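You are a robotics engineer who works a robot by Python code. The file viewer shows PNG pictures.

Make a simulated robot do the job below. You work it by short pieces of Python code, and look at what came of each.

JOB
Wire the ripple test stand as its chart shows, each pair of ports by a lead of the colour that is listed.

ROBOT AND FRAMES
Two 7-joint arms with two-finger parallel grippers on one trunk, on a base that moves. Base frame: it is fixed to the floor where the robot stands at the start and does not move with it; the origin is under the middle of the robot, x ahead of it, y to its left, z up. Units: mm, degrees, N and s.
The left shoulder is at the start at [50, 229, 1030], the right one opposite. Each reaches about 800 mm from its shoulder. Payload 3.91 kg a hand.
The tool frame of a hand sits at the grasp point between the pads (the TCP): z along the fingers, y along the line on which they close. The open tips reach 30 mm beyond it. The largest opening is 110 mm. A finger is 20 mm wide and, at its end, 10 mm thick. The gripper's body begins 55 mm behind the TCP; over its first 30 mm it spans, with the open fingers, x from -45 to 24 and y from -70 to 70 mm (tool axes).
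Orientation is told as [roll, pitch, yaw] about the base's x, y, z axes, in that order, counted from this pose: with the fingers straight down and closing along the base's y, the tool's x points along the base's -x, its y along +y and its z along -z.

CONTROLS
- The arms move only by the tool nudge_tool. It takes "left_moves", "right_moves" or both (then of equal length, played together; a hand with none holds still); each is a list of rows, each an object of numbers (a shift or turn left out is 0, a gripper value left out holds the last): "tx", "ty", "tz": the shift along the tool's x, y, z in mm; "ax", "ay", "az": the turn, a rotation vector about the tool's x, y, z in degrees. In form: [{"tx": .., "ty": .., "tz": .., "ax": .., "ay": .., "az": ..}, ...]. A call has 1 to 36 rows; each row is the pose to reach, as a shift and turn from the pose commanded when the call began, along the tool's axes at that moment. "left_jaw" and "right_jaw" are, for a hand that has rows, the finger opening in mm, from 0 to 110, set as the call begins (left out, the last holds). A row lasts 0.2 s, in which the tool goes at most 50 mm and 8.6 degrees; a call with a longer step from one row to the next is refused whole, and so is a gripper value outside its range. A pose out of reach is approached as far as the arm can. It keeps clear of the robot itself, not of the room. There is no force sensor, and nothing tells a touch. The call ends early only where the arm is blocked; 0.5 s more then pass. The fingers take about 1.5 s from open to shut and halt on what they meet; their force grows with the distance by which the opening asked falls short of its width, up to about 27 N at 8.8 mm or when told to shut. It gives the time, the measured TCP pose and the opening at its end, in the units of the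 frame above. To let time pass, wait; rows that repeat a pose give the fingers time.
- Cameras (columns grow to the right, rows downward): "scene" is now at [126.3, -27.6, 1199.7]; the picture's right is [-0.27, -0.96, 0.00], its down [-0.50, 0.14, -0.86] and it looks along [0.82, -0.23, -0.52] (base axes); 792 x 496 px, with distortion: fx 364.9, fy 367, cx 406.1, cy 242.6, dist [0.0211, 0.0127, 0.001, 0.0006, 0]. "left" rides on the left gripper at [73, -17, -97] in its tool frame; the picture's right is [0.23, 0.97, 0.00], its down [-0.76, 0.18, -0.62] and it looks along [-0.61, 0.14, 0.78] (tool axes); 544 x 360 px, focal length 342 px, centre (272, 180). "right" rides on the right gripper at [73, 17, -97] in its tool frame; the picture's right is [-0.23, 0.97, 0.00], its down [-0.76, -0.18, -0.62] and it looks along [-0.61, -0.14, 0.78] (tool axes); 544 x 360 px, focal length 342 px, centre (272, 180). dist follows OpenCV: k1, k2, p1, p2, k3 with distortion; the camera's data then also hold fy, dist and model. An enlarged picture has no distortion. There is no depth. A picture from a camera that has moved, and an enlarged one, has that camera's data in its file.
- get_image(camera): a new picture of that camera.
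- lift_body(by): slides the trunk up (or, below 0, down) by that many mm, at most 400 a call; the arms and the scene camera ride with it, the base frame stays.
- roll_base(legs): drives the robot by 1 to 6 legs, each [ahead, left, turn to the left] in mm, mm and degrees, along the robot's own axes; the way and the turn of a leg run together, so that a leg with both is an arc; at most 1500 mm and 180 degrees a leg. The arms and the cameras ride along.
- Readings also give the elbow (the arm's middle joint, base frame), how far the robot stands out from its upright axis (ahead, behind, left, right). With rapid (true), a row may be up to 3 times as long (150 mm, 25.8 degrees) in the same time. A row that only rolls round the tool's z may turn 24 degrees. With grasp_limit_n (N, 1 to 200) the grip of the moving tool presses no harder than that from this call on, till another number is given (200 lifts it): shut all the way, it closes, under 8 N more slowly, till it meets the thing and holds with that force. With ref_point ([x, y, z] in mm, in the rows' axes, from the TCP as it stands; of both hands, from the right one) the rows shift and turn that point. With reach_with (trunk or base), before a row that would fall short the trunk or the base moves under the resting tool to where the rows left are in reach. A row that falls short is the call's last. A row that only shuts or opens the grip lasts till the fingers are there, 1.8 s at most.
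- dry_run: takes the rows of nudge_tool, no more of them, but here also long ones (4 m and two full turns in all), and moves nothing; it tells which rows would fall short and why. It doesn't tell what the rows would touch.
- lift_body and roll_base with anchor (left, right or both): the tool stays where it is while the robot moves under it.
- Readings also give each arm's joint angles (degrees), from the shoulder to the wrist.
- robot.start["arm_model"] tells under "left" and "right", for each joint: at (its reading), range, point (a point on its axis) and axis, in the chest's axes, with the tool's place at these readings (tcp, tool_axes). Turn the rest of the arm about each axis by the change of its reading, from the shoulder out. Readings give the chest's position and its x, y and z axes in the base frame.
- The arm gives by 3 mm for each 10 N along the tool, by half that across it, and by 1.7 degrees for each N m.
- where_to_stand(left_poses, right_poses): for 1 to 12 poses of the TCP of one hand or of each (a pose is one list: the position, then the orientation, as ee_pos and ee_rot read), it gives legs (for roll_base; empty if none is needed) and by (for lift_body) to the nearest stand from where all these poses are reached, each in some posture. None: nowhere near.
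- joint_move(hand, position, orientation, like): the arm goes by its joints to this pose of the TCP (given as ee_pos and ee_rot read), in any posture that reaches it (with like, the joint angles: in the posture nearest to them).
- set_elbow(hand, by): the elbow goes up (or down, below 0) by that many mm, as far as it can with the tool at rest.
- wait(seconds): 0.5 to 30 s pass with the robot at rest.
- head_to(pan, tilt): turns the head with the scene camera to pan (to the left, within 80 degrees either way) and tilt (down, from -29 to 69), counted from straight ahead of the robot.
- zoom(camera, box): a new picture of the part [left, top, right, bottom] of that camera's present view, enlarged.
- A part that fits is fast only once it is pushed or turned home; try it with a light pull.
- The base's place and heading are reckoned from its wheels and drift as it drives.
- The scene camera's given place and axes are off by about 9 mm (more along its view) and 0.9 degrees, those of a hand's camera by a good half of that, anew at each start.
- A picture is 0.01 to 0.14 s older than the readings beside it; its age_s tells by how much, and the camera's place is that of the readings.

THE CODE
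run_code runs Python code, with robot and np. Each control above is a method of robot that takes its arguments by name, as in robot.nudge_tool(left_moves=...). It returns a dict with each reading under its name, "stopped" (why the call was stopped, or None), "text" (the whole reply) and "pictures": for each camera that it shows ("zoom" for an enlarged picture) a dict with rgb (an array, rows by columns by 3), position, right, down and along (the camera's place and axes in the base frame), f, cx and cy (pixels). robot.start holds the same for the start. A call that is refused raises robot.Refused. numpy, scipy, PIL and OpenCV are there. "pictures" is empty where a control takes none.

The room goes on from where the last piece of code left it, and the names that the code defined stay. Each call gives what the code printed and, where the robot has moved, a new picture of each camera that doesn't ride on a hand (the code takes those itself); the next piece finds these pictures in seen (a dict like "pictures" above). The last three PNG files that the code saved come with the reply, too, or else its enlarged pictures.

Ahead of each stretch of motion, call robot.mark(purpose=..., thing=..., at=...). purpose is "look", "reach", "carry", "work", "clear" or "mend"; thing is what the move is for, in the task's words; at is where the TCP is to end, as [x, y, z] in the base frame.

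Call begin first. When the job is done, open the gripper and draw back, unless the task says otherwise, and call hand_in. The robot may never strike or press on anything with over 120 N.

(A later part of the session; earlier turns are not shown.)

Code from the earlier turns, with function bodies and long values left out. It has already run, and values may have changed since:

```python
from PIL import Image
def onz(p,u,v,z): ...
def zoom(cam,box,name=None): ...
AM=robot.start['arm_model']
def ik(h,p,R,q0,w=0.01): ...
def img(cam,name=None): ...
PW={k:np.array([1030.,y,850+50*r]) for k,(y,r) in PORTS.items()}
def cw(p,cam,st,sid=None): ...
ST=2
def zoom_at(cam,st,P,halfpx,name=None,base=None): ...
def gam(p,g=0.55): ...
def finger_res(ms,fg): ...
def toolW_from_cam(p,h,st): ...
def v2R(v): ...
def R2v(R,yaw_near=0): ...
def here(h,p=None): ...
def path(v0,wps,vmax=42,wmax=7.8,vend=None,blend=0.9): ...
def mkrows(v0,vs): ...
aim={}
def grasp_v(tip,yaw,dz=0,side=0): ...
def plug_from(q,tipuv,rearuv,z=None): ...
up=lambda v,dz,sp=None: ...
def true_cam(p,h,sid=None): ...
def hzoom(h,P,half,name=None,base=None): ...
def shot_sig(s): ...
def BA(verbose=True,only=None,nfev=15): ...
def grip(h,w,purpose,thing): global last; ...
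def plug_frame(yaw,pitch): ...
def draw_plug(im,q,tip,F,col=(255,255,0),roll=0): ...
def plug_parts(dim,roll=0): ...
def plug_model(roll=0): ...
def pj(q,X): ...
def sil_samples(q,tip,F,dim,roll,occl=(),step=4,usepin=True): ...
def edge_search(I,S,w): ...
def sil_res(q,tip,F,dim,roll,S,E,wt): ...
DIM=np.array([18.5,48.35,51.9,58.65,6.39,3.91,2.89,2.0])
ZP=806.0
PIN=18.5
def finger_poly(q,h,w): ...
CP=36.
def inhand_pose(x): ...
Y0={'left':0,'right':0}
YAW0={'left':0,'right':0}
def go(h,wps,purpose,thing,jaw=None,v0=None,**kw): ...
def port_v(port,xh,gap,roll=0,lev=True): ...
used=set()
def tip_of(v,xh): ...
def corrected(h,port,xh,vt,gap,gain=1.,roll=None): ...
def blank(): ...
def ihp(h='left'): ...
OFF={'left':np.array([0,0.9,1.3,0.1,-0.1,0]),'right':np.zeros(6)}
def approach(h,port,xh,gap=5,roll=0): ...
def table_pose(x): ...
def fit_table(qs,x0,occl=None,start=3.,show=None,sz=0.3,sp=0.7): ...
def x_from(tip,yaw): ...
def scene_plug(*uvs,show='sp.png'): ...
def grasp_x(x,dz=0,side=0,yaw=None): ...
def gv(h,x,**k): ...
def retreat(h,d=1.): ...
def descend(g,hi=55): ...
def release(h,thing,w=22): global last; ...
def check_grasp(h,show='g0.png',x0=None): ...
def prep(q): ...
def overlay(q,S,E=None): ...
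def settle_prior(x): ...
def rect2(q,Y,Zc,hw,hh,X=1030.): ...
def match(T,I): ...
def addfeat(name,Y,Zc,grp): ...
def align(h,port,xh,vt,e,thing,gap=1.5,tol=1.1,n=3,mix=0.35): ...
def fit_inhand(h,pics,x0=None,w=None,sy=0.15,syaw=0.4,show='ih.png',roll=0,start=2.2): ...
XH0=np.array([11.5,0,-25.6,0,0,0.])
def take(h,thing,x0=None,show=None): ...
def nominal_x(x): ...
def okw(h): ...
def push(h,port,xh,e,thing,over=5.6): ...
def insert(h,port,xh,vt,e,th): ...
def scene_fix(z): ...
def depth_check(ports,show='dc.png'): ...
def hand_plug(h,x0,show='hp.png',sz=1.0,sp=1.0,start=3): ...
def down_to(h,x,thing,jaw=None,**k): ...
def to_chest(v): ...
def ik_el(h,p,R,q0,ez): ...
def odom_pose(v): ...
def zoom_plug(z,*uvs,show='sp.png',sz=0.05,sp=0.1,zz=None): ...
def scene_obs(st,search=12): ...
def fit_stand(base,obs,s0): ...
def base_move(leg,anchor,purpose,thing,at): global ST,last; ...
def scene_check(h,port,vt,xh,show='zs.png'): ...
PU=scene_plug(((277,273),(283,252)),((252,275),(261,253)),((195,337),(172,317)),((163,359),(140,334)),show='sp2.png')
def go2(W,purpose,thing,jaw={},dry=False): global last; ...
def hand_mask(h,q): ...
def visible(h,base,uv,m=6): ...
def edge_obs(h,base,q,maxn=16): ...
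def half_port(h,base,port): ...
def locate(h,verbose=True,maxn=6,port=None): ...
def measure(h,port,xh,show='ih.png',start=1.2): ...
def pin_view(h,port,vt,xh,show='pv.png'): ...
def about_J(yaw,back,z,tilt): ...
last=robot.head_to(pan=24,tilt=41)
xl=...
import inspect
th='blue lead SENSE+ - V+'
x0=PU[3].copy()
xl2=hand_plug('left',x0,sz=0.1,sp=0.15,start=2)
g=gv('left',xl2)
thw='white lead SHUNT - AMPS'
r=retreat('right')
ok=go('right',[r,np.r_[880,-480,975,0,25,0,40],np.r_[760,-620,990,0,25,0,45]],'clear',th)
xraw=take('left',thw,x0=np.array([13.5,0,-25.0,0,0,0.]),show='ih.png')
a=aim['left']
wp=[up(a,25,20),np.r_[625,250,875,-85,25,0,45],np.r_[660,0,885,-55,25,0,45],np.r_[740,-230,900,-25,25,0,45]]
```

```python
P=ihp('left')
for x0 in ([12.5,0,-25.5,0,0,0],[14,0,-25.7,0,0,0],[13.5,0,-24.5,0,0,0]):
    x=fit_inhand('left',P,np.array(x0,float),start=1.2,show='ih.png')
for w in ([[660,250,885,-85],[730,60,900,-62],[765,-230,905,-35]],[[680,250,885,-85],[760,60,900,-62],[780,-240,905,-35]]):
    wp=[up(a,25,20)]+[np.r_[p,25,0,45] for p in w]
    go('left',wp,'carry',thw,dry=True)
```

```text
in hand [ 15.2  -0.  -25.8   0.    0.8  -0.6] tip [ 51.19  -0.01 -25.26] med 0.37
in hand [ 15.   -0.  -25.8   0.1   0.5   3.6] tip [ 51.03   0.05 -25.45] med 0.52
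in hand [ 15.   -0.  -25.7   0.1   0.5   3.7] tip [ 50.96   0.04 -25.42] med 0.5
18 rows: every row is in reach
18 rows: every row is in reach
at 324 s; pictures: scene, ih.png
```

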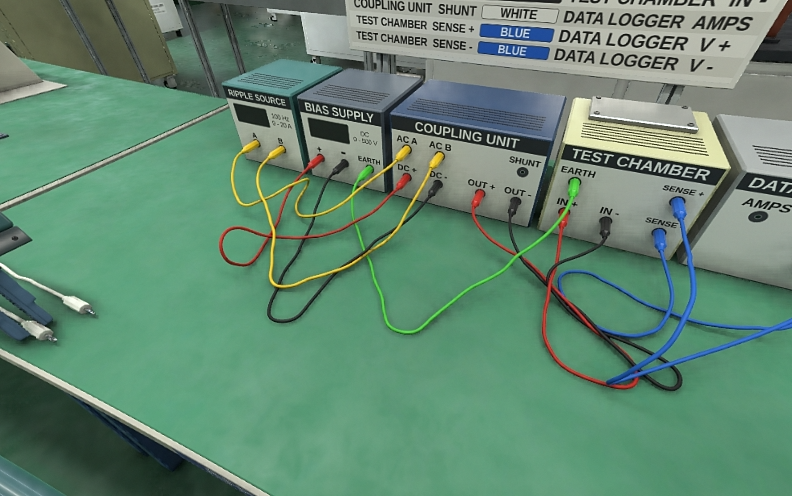

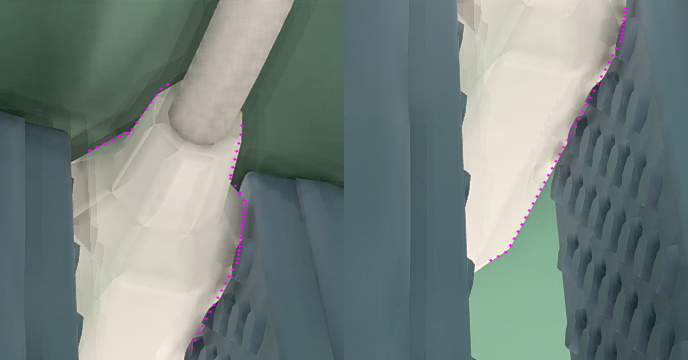

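```python
ims=[]
for rl in (-20,-10,10,20):
    x=fit_inhand('left',P,np.array([14,0,-25.5,0,0,rl],float),start=1.2,show='t.png',roll=rl,sy=0.5,syaw=1.5);ims.append(np.array(Image.open('t.png')))
Image.fromarray(np.vstack([np.hstack(ims[:2]),np.hstack(ims[2:])])).save('ih.png')
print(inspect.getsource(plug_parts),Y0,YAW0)
```

```text
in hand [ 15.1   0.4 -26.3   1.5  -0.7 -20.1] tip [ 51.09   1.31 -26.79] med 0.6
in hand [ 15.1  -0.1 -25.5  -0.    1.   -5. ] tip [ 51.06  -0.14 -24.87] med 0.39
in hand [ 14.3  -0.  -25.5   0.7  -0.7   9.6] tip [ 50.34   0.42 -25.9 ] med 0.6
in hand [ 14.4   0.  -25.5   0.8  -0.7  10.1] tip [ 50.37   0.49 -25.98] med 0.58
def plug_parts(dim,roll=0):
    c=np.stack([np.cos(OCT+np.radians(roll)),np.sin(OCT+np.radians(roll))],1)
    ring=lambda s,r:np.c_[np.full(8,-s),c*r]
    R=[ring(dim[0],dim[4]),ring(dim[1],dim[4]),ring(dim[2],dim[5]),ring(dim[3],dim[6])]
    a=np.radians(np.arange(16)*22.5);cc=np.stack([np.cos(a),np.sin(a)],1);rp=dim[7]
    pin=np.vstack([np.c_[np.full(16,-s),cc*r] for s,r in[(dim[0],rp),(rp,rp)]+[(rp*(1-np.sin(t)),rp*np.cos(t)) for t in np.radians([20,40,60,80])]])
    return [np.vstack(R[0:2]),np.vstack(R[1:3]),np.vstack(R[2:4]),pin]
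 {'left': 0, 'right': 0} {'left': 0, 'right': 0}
at 324 s; pictures: t.png, ih.png
```

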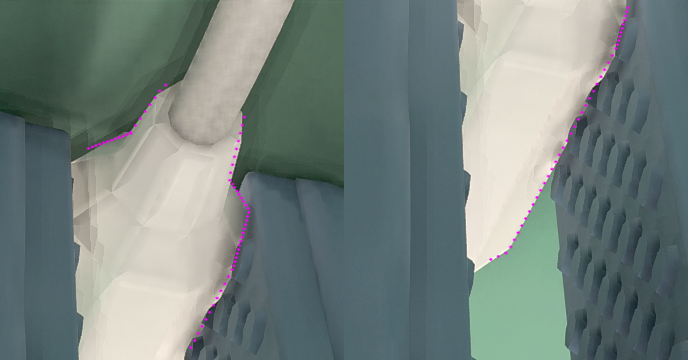

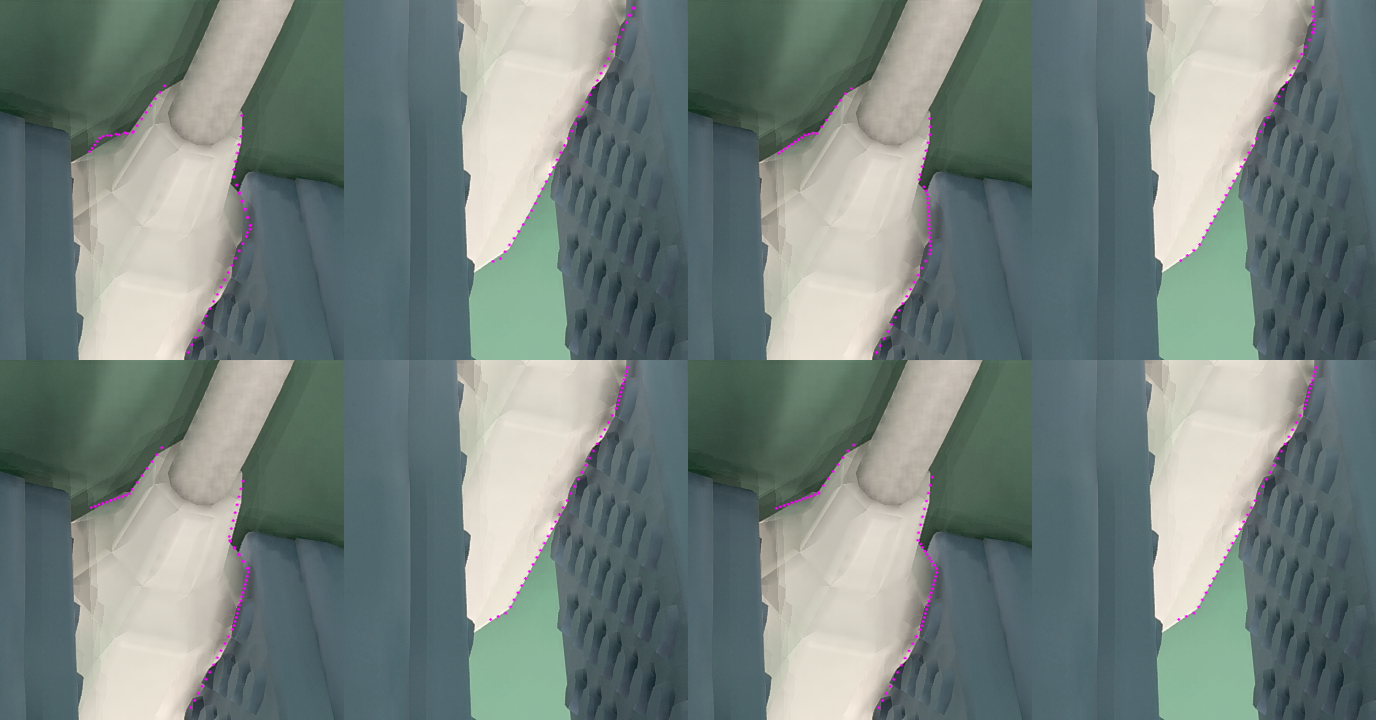

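```python
xh=np.array([14.7,0,-25.7,0,-0.2,-1.0])
wp=[up(a,25,20)]+[np.r_[p,25,0,45] for p in [[660,250,885,-85],[730,60,900,-62],[770,-225,905,-35]]]
go('left',wp,'carry',thw)
img('left','l.png')
```

```text
17 rows; at [ 770.6 -225.2  904.4  -34.7   25.1   -0. ] err [ 0.6 -0.2 -0.6  0.3  0.1 -0. ] w 10.5 q [98.4, 14.6, -85.7, 118.7, 76.6, -82.9, 70.2] chest z 1019.1
at 328 s; pictures: scene, l.png
```

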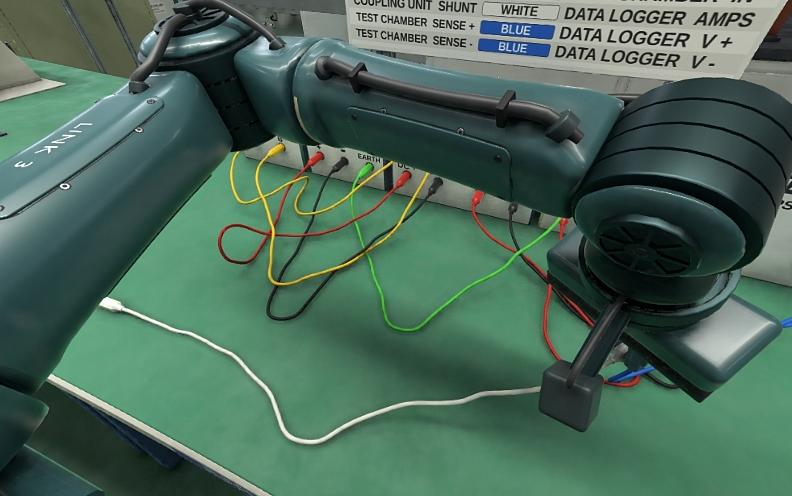

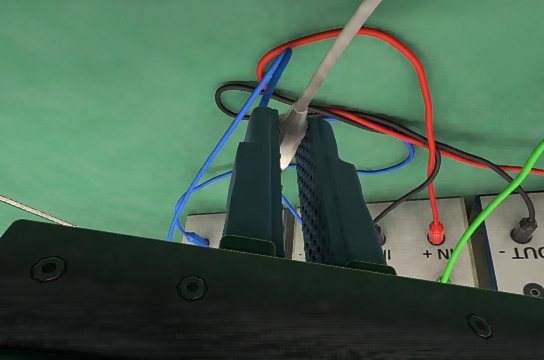

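```python
base=img('scene');qb=cw(base,'scene',ST)
print([onz(qb,*p,ZP).round(0) for p in [(102,300),(122,306),(230,353),(305,440),(410,403)]])
ap=approach('left','SHUNT',xh,gap=7)
wp=[np.r_[860,-150,935,-12,25,0,42]]+ap
if go('left',wp,'carry',thw):
    vt,xf,e=measure('left','SHUNT',xh)
    print('nominal',tip_of(vt,xh)[0]-PW['SHUNT'])
img('left','l.png')
```

```text
[array([667., 334., 806.]), array([669., 303., 806.]), array([670., 135., 806.]), array([628.,   8., 806.]), array([696., -67., 806.])]
11 rows; at [972.4 -98.2 921.1  -0.2  25.6   0. ] err [ 0.4  3.  -0.  -0.1  0.5  0. ] w 10.5 q [97.3, 23.3, -87.1, 88.1, 73.7, -84.8, 64.2] chest z 1019.9
['TE:3', 'IN+:1', 'OUT+:2', 'IN-:2', 'ACB:2', 'DC-:2'] 0 edges; res [0.2 0.3 0.4] true-aim [ 0.91  1.64  0.28 -0.13  0.43  0.08]
in hand [ 14.7  -0.1 -25.7  -0.1   0.   -0.1] tip [ 50.73  -0.15 -25.74] med 0.3
tip-port [-6.22  0.32  1.06] axis yaw,pitch [-0.4  0.5]
nominal [-6.25  0.47  0.97]
at 331 s; pictures: scene, ih.png, l.png
```

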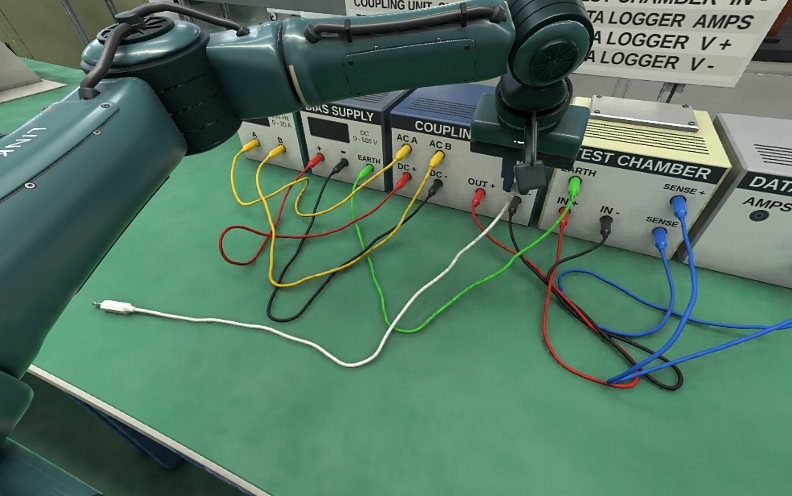

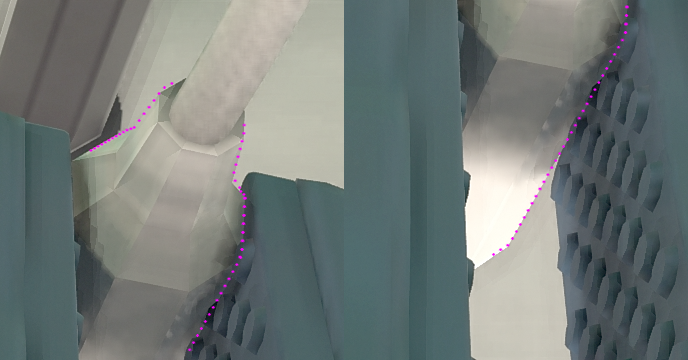

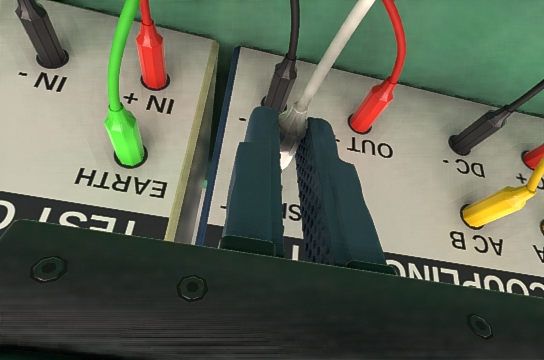

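```python
vt,xf,e=insert('left','SHUNT',xh,vt,e,thw)
img('left','l.png')
```

```text
4 rows; at [ 978.4 -100.3  919.2    0.1   25.    -0.1] err [ 1.1  1.1 -1.7  0.1  0.1 -0.1] w 10.5 q [97.1, 22.6, -87.1, 86.3, 73.8, -84.7, 63.5] chest z 1019.9
['TE:3', 'IN+:1', 'OUT+:2', 'IN-:1', 'ACB:2', 'DC-:2'] 0 edges; res [0.2 0.3 0.4] true-aim [ 0.97  1.04 -0.15  0.13  0.12 -0.02]
in hand [ 14.6  -0.1 -25.6  -0.1   0.1  -0.1] tip [ 50.59  -0.15 -25.61] med 0.27
tip-port [-1.2  -0.25  0.15] axis yaw,pitch [0.  0.2]
9 rows; at [998.4 -99.3 920.2   0.   24.4   0.1] err [-4.1  1.9 -0.6  0.1 -0.6  0.1] w 10.5 q [98.2, 20.2, -88.4, 79.5, 76.0, -83.2, 59.2] chest z 1018.6
['TE:3', 'IN+:1', 'OUT+:3', 'ACB:1', 'DC-:2'] 0 edges; res [0.3 0.4 0.4] true-aim [-4.65  1.39  0.38  0.07 -0.59  0.05]
in hand [ 14.9  -0.  -25.8  -0.    0.3  -0.7] tip [ 50.92  -0.04 -25.61] med 0.26
tip-port [18.49  0.37 -0.06] axis yaw,pitch [ 0.  -0.3]
depth by hand travel 18.16
HOME
at 334 s; pictures: scene, ih.png, l.png
```

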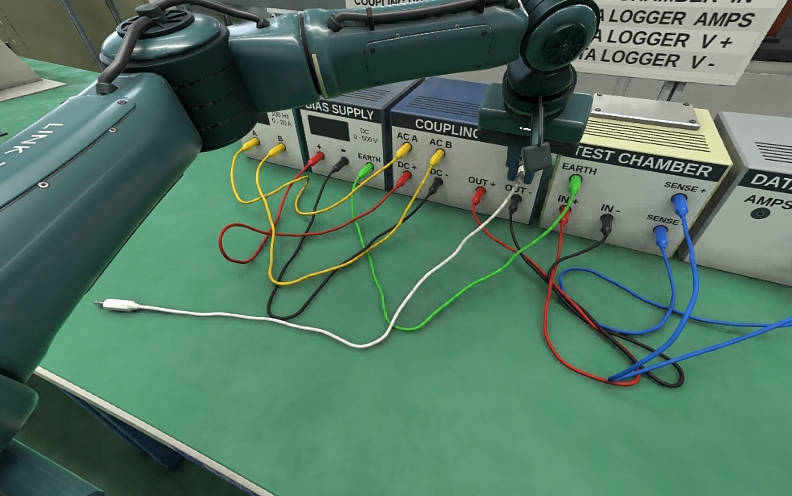

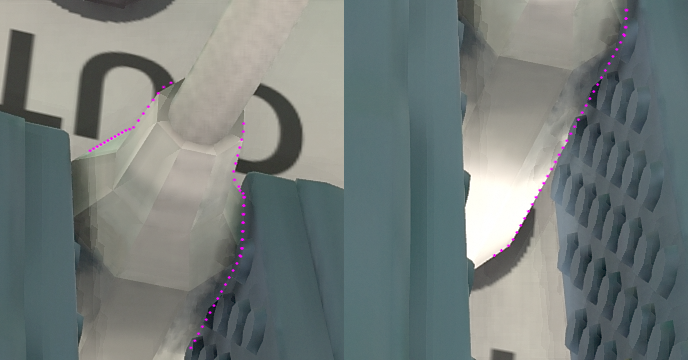

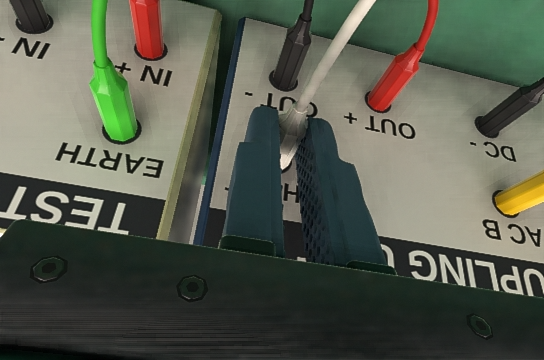

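```python
xs=scene_plug(((93,303),(140,307)))[0];print(xs)
g=gv('left',xs);print(g)
r=retreat('left')
wp=[r,np.r_[890,-40,960,15,25,0,42],np.r_[760,170,930,65,25,0,45],up(g,60),up(g,34,20)]
go('left',wp,'reach',thw,dry=True)
go('left',wp+[g],'reach',thw,dry=True)
```

```text
plug tip [658.9 338.4 806. ] yaw,pitch,roll [106.1   0.   -3.5] z 806.0 med 0.31
[668.93 303.84 806.   106.14   0.02  -3.54]
[672.41 291.23 832.1  106.14  25.     0.  ]
19 rows: left hand would fall short: row 16, 17, 18, 19 (row 16: joint 3, 6 at its end (1 is at the shoulder); short by 24.0 mm and 6.0 degrees; another posture of the arm reaches the last pose; with reach_with the robot looks for a place from which the rows are in reach)
20 rows: left hand would fall short: row 16, 17, 18, 19, 20 (row 16: joint 6 at its end (1 is at the shoulder); short by 22.0 mm and 6.0 degrees; another posture of the arm reaches the last pose; with reach_with the robot looks for a place from which the rows are in reach)
at 334 s; pictures: scene, sp.png
```

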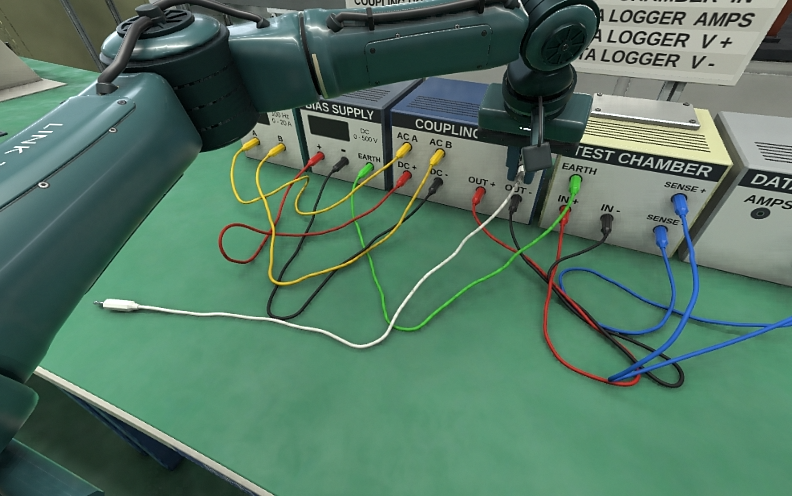

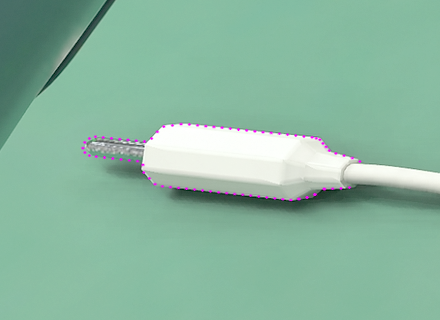

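```python
q0=np.array(last['left_joint angles'])
def scan(v,dz=0,sh=(0,0)):
    vv=v.copy();vv[:3]-=np.array([sh[0],sh[1],dz]);p,R=to_chest(vv);q,er=ik('left',p,R,np.array([100,60,-90,120,80,-90,150.]) if v[3]>50 else q0)
    out=[]
    for ez in (-200,-150,-100,-50,0,50,100,150,200,250):
        qq,er=ik_el('left',p,R,q,ez)
        rg=np.array(AM['left']['range']);m=np.minimum(qq-rg[:,0],rg[:,1]-qq)
        if er<1: out.append((ez,qq.round(0).tolist(),round(m.min()),int(m.argmin())+1))
    return out
for dz in (0,60,120):
    print('dz',dz)
    for o in scan(g,dz): print(o)
print('AMPS');pv=port_v('AMPS',XH0,-24,0);p,R=to_chest(pv);print(ik('left',p,R,q0))
pv=port_v('AMPS',XH0,-24,-22);p,R=to_chest(pv);print(ik('left',p,R,q0))
```

```text
dz 0
(-200, [180.0, 131.0, -159.0, 131.0, 33.0, -142.0, 106.0], -27, 6)
(-150, [172.0, 120.0, -158.0, 131.0, 49.0, -133.0, 120.0], -18, 6)
(-100, [162.0, 110.0, -155.0, 131.0, 59.0, -125.0, 128.0], -10, 6)
(-50, [143.0, 102.0, -141.0, 131.0, 66.0, -116.0, 134.0], -1, 6)
(0, [88.0, 97.0, -92.0, 131.0, 71.0, -106.0, 138.0], 9, 6)
(50, [31.0, 102.0, -40.0, 131.0, 76.0, -97.0, 141.0], 13, 4)
(100, [11.0, 110.0, -26.0, 131.0, 81.0, -87.0, 143.0], 13, 4)
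(150, [1.0, 120.0, -22.0, 131.0, 85.0, -75.0, 144.0], 13, 4)
(200, [-7.0, 132.0, -22.0, 131.0, 90.0, -62.0, 145.0], 13, 4)
(250, [-18.0, 151.0, -25.0, 131.0, 101.0, -41.0, 142.0], -4, 2)
dz 60
(-200, [169.0, 131.0, -161.0, 129.0, 32.0, -129.0, 111.0], -14, 3)
(-150, [162.0, 120.0, -162.0, 129.0, 44.0, -122.0, 123.0], -15, 3)
(-100, [155.0, 110.0, -160.0, 129.0, 53.0, -113.0, 131.0], -13, 3)
(-50, [139.0, 101.0, -151.0, 129.0, 59.0, -105.0, 137.0], -4, 3)
(0, [78.0, 95.0, -95.0, 129.0, 64.0, -96.0, 142.0], 15, 4)
(50, [7.0, 101.0, -30.0, 129.0, 69.0, -86.0, 146.0], 15, 4)
(100, [-10.0, 111.0, -19.0, 129.0, 74.0, -76.0, 150.0], 15, 4)
(150, [-19.0, 123.0, -18.0, 129.0, 78.0, -63.0, 153.0], 15, 4)
(200, [-28.0, 141.0, -21.0, 129.0, 84.0, -44.0, 157.0], 6, 2)
dz 120
(-200, [-18.0, 48.0, 13.0, 125.0, 29.0, -117.0, 115.0], -2, 6)
(-150, [-22.0, 60.0, 10.0, 125.0, 39.0, -111.0, 126.0], 4, 6)
(-100, [154.0, 110.0, -173.0, 125.0, 47.0, -103.0, 135.0], -26, 3)
(-50, [149.0, 99.0, -173.0, 125.0, 53.0, -95.0, 142.0], -26, 3)
(0, [-10.0, 92.0, -21.0, 125.0, 59.0, -85.0, 148.0], 19, 4)
(50, [-30.0, 103.0, -7.0, 125.0, 64.0, -75.0, 154.0], 18, 7)
(100, [-36.0, 117.0, -9.0, 125.0, 68.0, -62.0, 160.0], 12, 7)
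(150, [-43.0, 137.0, -15.0, 125.0, 73.0, -42.0, 168.0], 4, 7)
AMPS
(array([ 98.22, -22.  , -90.02,  38.55,  74.95, -73.37,  61.07]), np.float64(34.1852825234006))
(array([ 94.28, -18.2 , -82.81,  38.69,  77.69, -65.65,  62.92]), np.float64(0.005430017802739516))
at 334 s; pictures: none, as the robot has not moved
```

```python
def dr(wp,h='left'):
    vs=path(aim[h],wp)
    if len(vs)>36: vs=vs[::-1][::2][::-1]
    return len(vs),robot.dry_run(**{h+'_moves':mkrows(aim[h],vs)})['text'][:170]
V=lambda *a:np.array(a,float)
cands={
'a':[r,V(880,-40,945,15,25,0,42),V(790,170,890,55,25,0,45),V(700,290,872,95,20,0,40),up(g,30,20),g],
'b':[r,V(880,-20,945,10,25,0,42),V(800,250,900,40,20,0,45),V(700,320,872,85,15,0,40),up(g,30,20),g],
'c':[r,V(880,-40,945,30,20,0,42),V(800,120,890,85,15,0,45),V(720,260,872,105,15,0,40),up(g,30,20),g],
'd':[r,V(880,-20,945,10,25,0,42),V(780,300,900,20,15,0,45),V(680,340,872,70,10,0,40),up(g,30,20),g],
'e':[r,V(880,-40,945,15,25,0,42),V(790,170,890,55,25,10,45),V(700,290,872,95,20,10,40),up(g,30,20),g],
'f':[r,V(880,-40,945,15,25,0,42),V(790,170,890,55,25,-10,45),V(700,290,872,95,20,-10,40),up(g,30,20),g],
}
for k,w in cands.items(): print(k,dr(w))
```

```text
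a (19, 'every row is in reach')
b (23, 'every row is in reach')
c (22, 'every row is in reach')
d (26, 'every row is in reach')
e (20, 'every row is in reach')
f (20, 'every row is in reach')
at 334 s; pictures: scene
```

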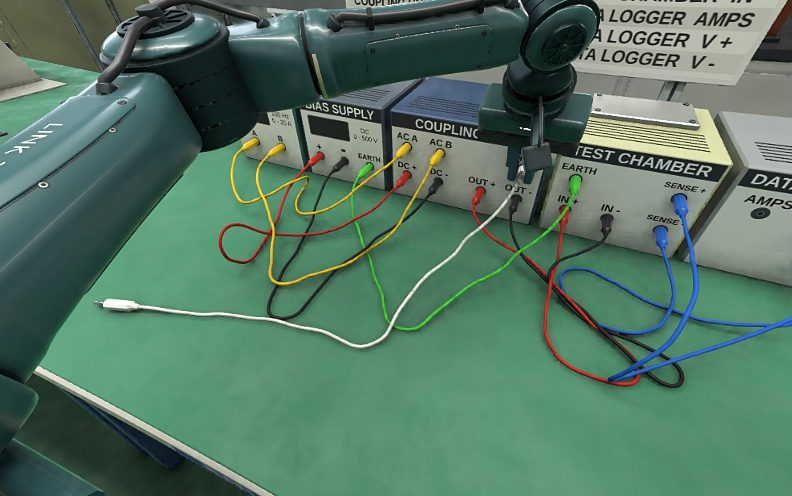

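```python
release('left',thw,w=26)
r=retreat('left')
wp=[r,V(880,-40,945,15,25,0,42),V(790,170,890,55,25,0,45),V(700,288,872,95,21,0,40),up(g,30,20)]
if go('left',wp,'reach',thw):
    x0=xs.copy();x0[5]=0
    xl2=hand_plug('left',x0,sz=0.1,sp=0.15,start=3);print(xs,xl2)
    print(dr([gv('left',xl2)]))
```

```text
jaw 25.8 None
18 rows; at [672.3 294.9 861.4 106.3  25.3  -0.3] err [-0.1  3.7 -0.7  0.2  0.3 -0.3] w 25.8 q [91.0, 97.2, -87.5, 131.3, 74.8, -111.5, 136.1] chest z 1017.8
plug tip [660.2 340.1 806.1] yaw,pitch,roll [106.    0.1  -2.3] z 806.0 med 0.22
[668.93 303.84 806.   106.14   0.02  -3.54] [670.1  305.47 806.04 106.02   0.06  -2.27]
(3, 'every row is in reach')
at 339 s; pictures: scene, hp.png
```

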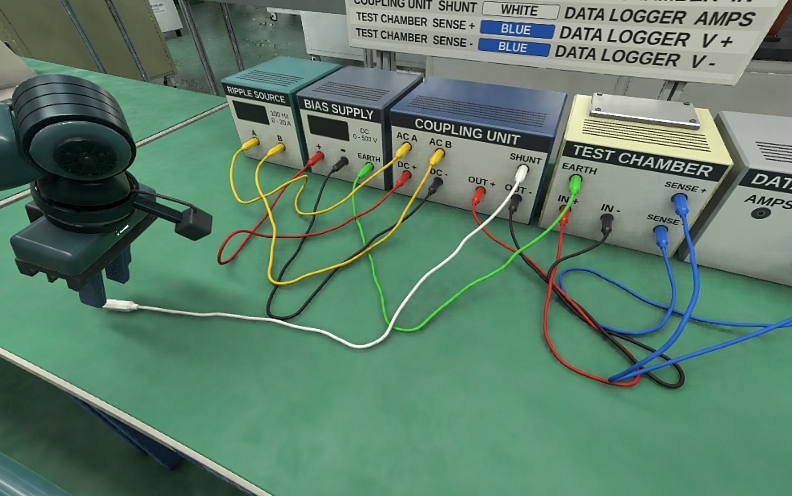

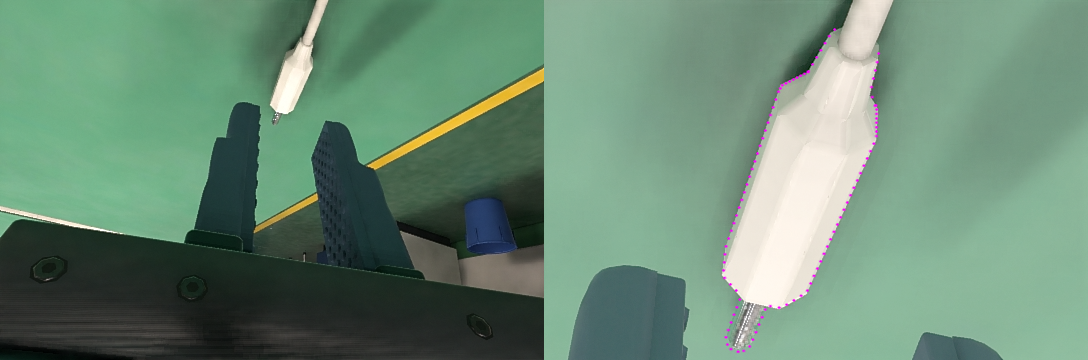

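```python
g=gv('left',xl2);g[1]-=1.5;print(g)
go('left',[up(g,10,20),np.r_[g,9]],'reach',thw)
print(check_grasp('left'))
depth_check(['A','B','+','-','BE','DC+','DC-','ACA','ACB','SHUNT'])
```

```text
[673.55 291.36 832.1  106.02  25.     0.  ]
4 rows; at [674.6 291.8 830.5 106.2  25.3  -0.2] err [ 1.   0.5 -1.6  0.2  0.3 -0.2] w 25.8 q [87.3, 96.6, -90.5, 131.2, 71.4, -106.6, 138.1] chest z 1017.8
in hand [ 11.1   0.2 -25.   -0.   -1.    0.3] tip [ 47.13   0.15 -25.58] med 0.04
[ 11.14   0.16 -24.98  -0.01  -0.96   0.25]
offset from flush {'A': np.float64(0.3), 'B': np.float64(0.5), '+': np.float64(0.2), '-': np.float64(1.9), 'BE': np.float64(-0.0), 'DC+': np.float64(0.3), 'DC-': np.float64(0.0), 'ACA': np.float64(0.5), 'ACB': np.float64(-0.1), 'SHUNT': np.float64(0.6)}
at 340 s; pictures: scene, g0.png, dc.png
```

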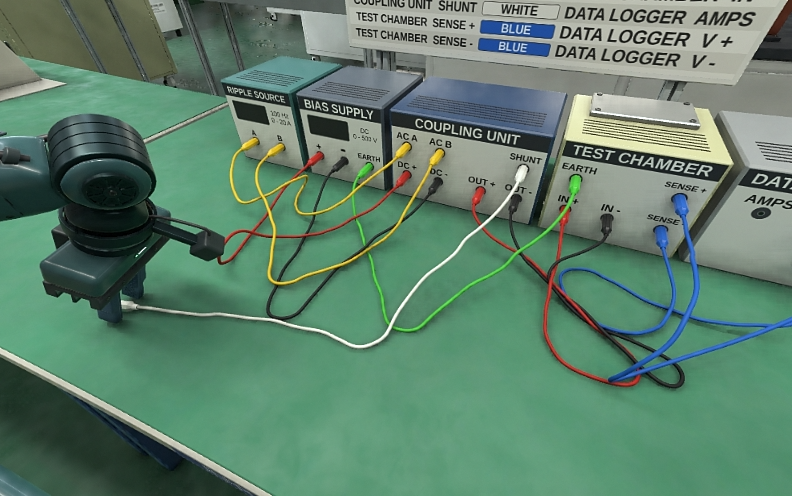

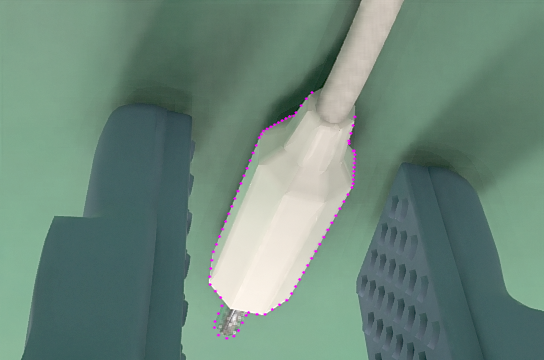

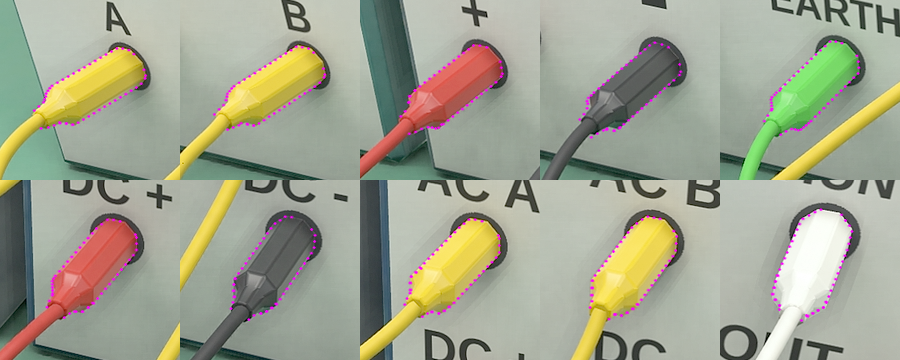

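```python
xraw=take('left',thw,x0=np.array([11.5,0,-25.3,0,0,0.]),show='ih.png');print(xraw,last['left_width'])
xh=nominal_x(xraw);print(xh)
a=aim['left']
ap=approach('left','AMPS',xh,gap=7,roll=-22);print(ap)
wp=[up(a,25,20),V(715,230,880,85,22,0,42),V(770,20,915,45,25,0,45),V(830,-200,945,12,25,-10,45),V(905,-345,945,0,25,-22,42)]+ap
print(dr(wp));print(dr(wp+[port_v('AMPS',xh,-25,-22)]))
```

```text
jaw 11.0 None
in hand [ 13.   -0.1 -26.5   0.1   0.1   0.9] tip [ 48.96  -0.01 -26.42] med 0.22
[ 12.96  -0.06 -26.48   0.09   0.09   0.89] 11.0
[ 12.96   0.   -26.2    0.    -0.3    0.89]
[array([ 953.6 , -361.23,  919.67,   -0.1 ,   25.2 ,  -22.  ,   32.  ]), array([ 967.6 , -361.23,  919.67,   -0.1 ,   25.2 ,  -22.  ,   12.  ]), array([ 973.6 , -361.23,  919.67,   -0.1 ,   25.2 ,  -22.  ,    5.  ])]
(24, 'every row is in reach')
(25, 'every row is in reach')
at 341 s; pictures: scene, ih.png
```

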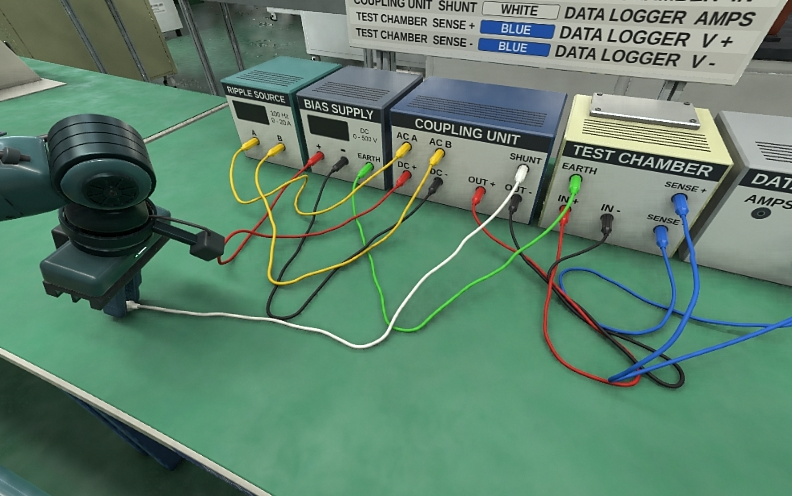

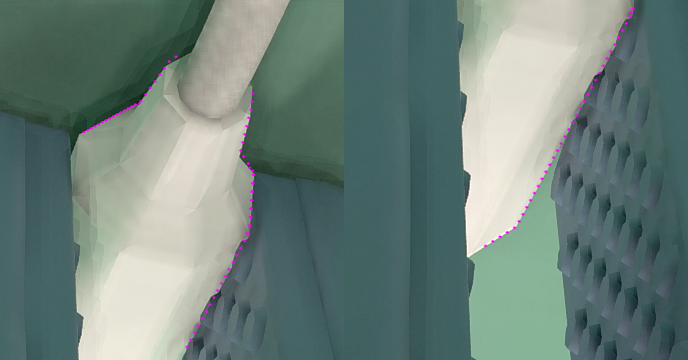

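```python
xh=np.array([12.6,0,-26.1,0,-0.2,0.5])
ap=approach('left','AMPS',xh,gap=8,roll=-22)
wp=[up(a,25,20),V(715,230,880,85,22,0,42),V(770,20,915,45,25,0,45),V(830,-200,945,12,25,-10,45),V(905,-345,945,0,25,-22,42)]+ap
if go('left',wp,'carry',thw):
    vt,xf,e=measure('left','AMPS',xh)
    print('nominal',tip_of(vt,xh)[0]-PW['AMPS'])
img('left','l.png')
```

```text
24 rows; at [ 973.3 -359.2  917.     0.3   24.9  -21.9] err [ 0.3  2.  -2.6  0.4 -0.2  0.1] w 11.1 q [95.0, -13.2, -85.5, 53.1, 76.1, -66.8, 73.5] chest z 1021.9
['V+:2', 'S-:3', 'V-:1', 'IN-:2'] 0 edges; res [0.2 0.3 0.3] true-aim [ 1.13  0.54 -1.2   0.33 -0.16  0.3 ]
in hand [ 12.6  -0.1 -26.3   0.6  -0.3   0.8] tip [ 48.64   0.31 -26.45] med 0.28
tip-port [-7.2  -0.01 -1.38] axis yaw,pitch [ 0.6 -0.5]
nominal [-7.24 -0.22 -1.05]
at 346 s; pictures: scene, ih.png, l.png
```

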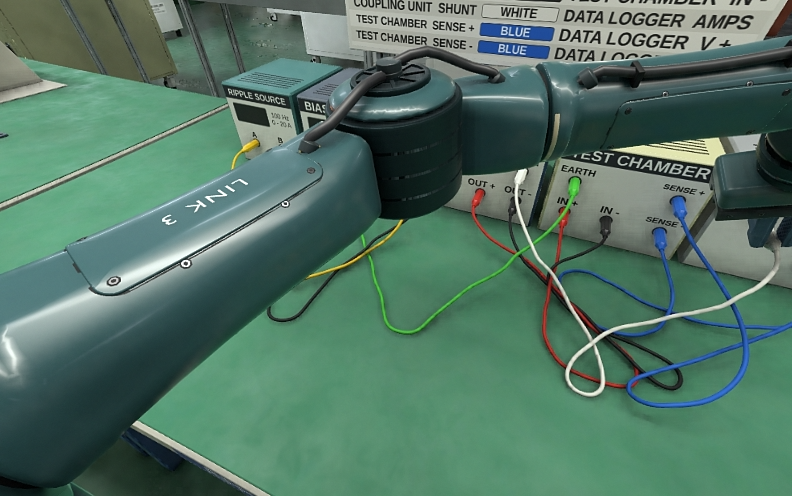

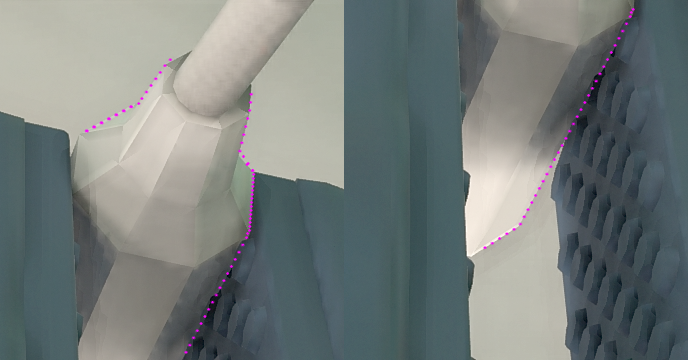

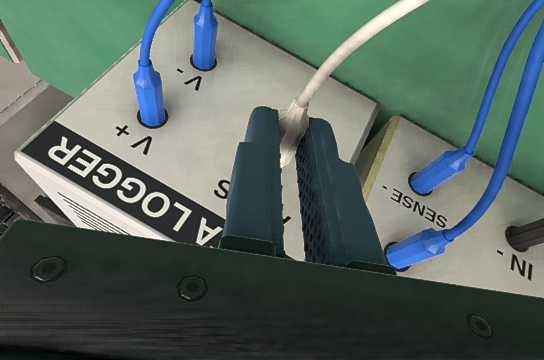

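```python
OFF['left']=np.array([0.7,0.7,-0.8,0.2,0,0])
vt,xf,e=insert('left','AMPS',xh,vt,e,thw)
img('left','l.png')
```

```text
5 rows; at [ 980.3 -358.8  918.9   -0.3   25.5  -21.9] err [ 1.3  2.1 -1.2 -0.   0.2  0.1] w 11.1 q [94.7, -13.3, -85.3, 51.7, 76.1, -66.2, 71.8] chest z 1021.9
['V+:2', 'S-:3', 'V-:1', 'IN-:1'] 0 edges; res [0.2 0.2 0.2] true-aim [ 1.72  1.95 -1.77 -0.03  0.22  0.1 ]
in hand [ 12.7  -0.  -26.3   0.5  -0.3   0.5] tip [ 48.71   0.28 -26.5 ] med 0.25
tip-port [-0.44  1.36 -0.98] axis yaw,pitch [ 0.3 -0. ]
3 rows; at [ 980.8 -360.6  918.8   -0.1   25.3  -21.9] err [ 1.9  1.5 -2.3  0.1  0.1  0.1] w 11.1 q [94.8, -13.7, -85.2, 51.2, 76.2, -66.3, 71.7] chest z 1021.9
['V+:2', 'S-:3', 'V-:1', 'IN-:1'] 0 edges; res [0.2 0.2 0.2] true-aim [ 1.98  1.78 -1.54  0.08  0.09  0.15]
in hand [ 12.6  -0.1 -26.3   0.5  -0.3   0.7] tip [ 48.64   0.27 -26.47] med 0.27
tip-port [-0.3   0.03  0.04] axis yaw,pitch [ 0.3 -0.2]
8 rows; at [ 998.7 -359.8  919.4   -0.1   24.7  -21.7] err [-4.7  2.3 -1.6  0.1 -0.6  0.3] w 11.1 q [94.4, -17.4, -83.5, 41.1, 77.9, -66.2, 64.3] chest z 1021.2
['V+:2', 'S-:2', 'V-:1'] 11 edges; res [0.3 0.3 0.4] true-aim [-3.75  2.06 -0.83  0.1  -0.58  0.35]
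in hand [ 12.7  -0.  -26.4   0.4  -0.2   0.8] tip [ 48.67   0.23 -26.52] med 0.18
tip-port [18.1   0.13  0.14] axis yaw,pitch [ 0.  -0.7]
depth by hand travel 18.07
HOME
at 350 s; pictures: scene, ih.png, l.png
```

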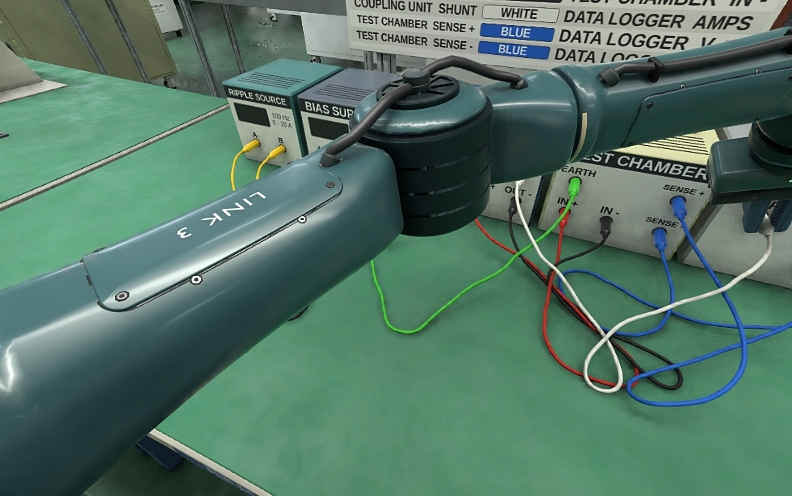

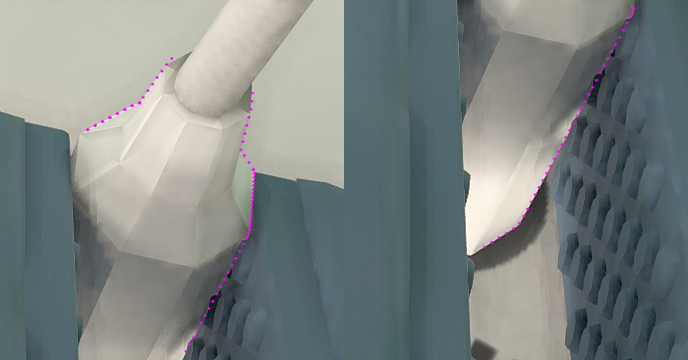

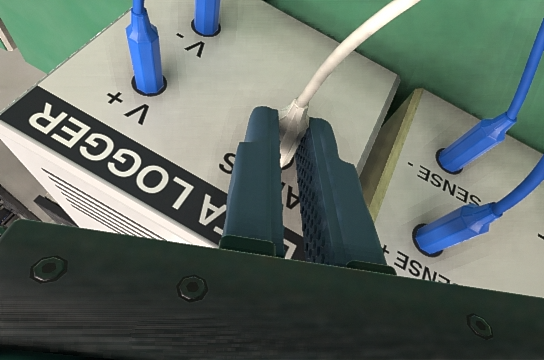

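```python
release('left',thw,w=24)
r=retreat('left')
wp=[r,V(890,-270,1000,0,22,-12,42),V(790,0,990,0,15,0,45),V(730,330,980,0,10,0,45)]
print(dr(wp))
if go('left',wp,'clear',thw):
    depth_check(['A','B','+','-','BE','DC+','DC-','ACA','ACB','SHUNT','OUT+','OUT-','TE','IN+','IN-','S-','S+','AMPS'])
```

```text
jaw 24.0 None
(21, 'every row is in reach')
21 rows; at [726.1 332.4 982.1   0.2  10.1   0. ] err [-3.9  2.4  2.1  0.2  0.1  0. ] w 24.0 q [101.1, 96.7, -70.3, 107.0, 96.1, -109.7, 10.7] chest z 1014.9
offset from flush {'A': np.float64(0.2), 'B': np.float64(0.5), '+': np.float64(0.2), '-': np.float64(2.0), 'BE': np.float64(-0.0), 'DC+': np.float64(0.3), 'DC-': np.float64(-0.0), 'ACA': np.float64(0.5), 'ACB': np.float64(-0.1), 'SHUNT': np.float64(0.5), 'OUT+': np.float64(0.0), 'OUT-': np.float64(0.1), 'TE': np.float64(0.0), 'IN+': np.float64(0.2), 'IN-': np.float64(0.2), 'S-': np.float64(0.0), 'S+': np.float64(0.1), 'AMPS': np.float64(0.2)}
at 355 s; pictures: scene, dc.png
```

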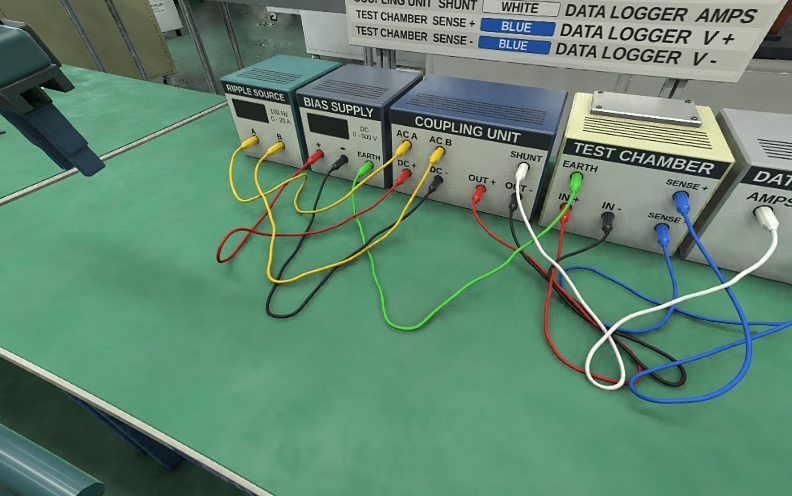

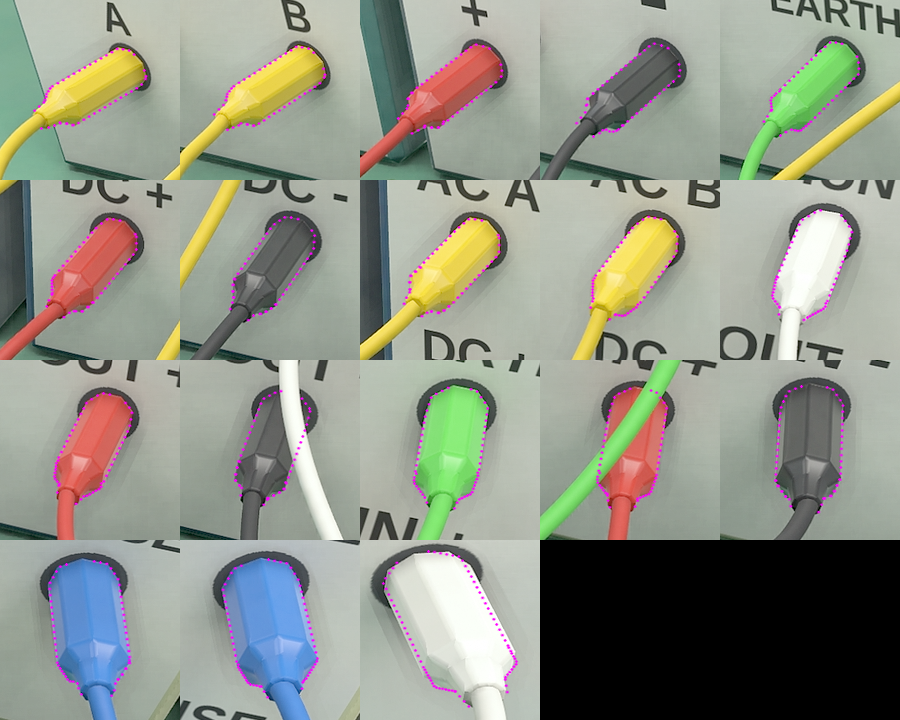

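```python
robot.mark(purpose='look',thing='chart and data logger ports',at=last['left_ee_pos'])
last=robot.head_to(pan=2,tilt=24)
img('scene','s.png')
depth_check(['AMPS','V+','V-','S+','S-'])
```

```text
offset from flush {'AMPS': np.float64(0.3), 'V+': np.float64(0.0), 'V-': np.float64(0.1), 'S+': np.float64(0.0), 'S-': np.float64(0.0)}
at 356 s; pictures: scene, s.png, dc.png
```

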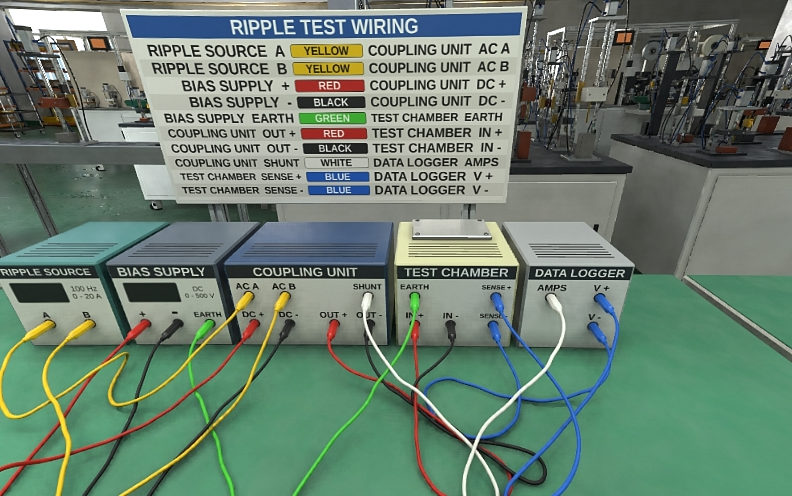

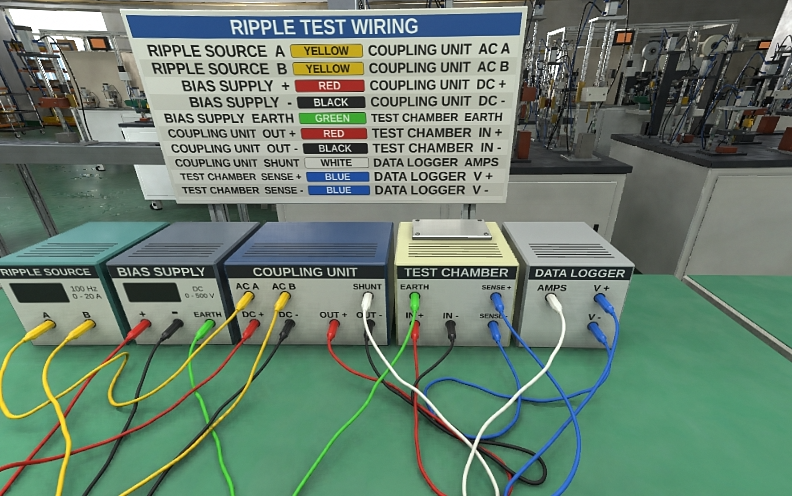

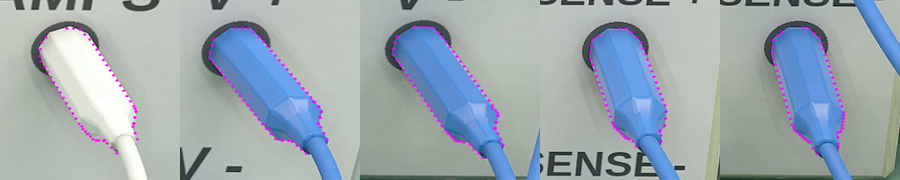

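```python
z1=zoom('scene',[310,270,670,496],'z1.png')
z2=zoom('scene',[0,270,360,496],'z2.png')
robot.mark(purpose='look',thing='bench where the white lead lay',at=last['left_ee_pos'])
last=robot.head_to(pan=52,tilt=36)
base=img('scene');qb=cw(base,'scene',ST);print(pj(qb,np.array([[617,646,803.]])))
z=zoom_at('scene',ST,np.array([617,646,803.]),160,base=base);Image.fromarray(z['rgb']).save('z3.png')
```

```text
[[221.11 202.6 ]]
at 358 s; pictures: scene, z1.png, z2.png, z3.png
```

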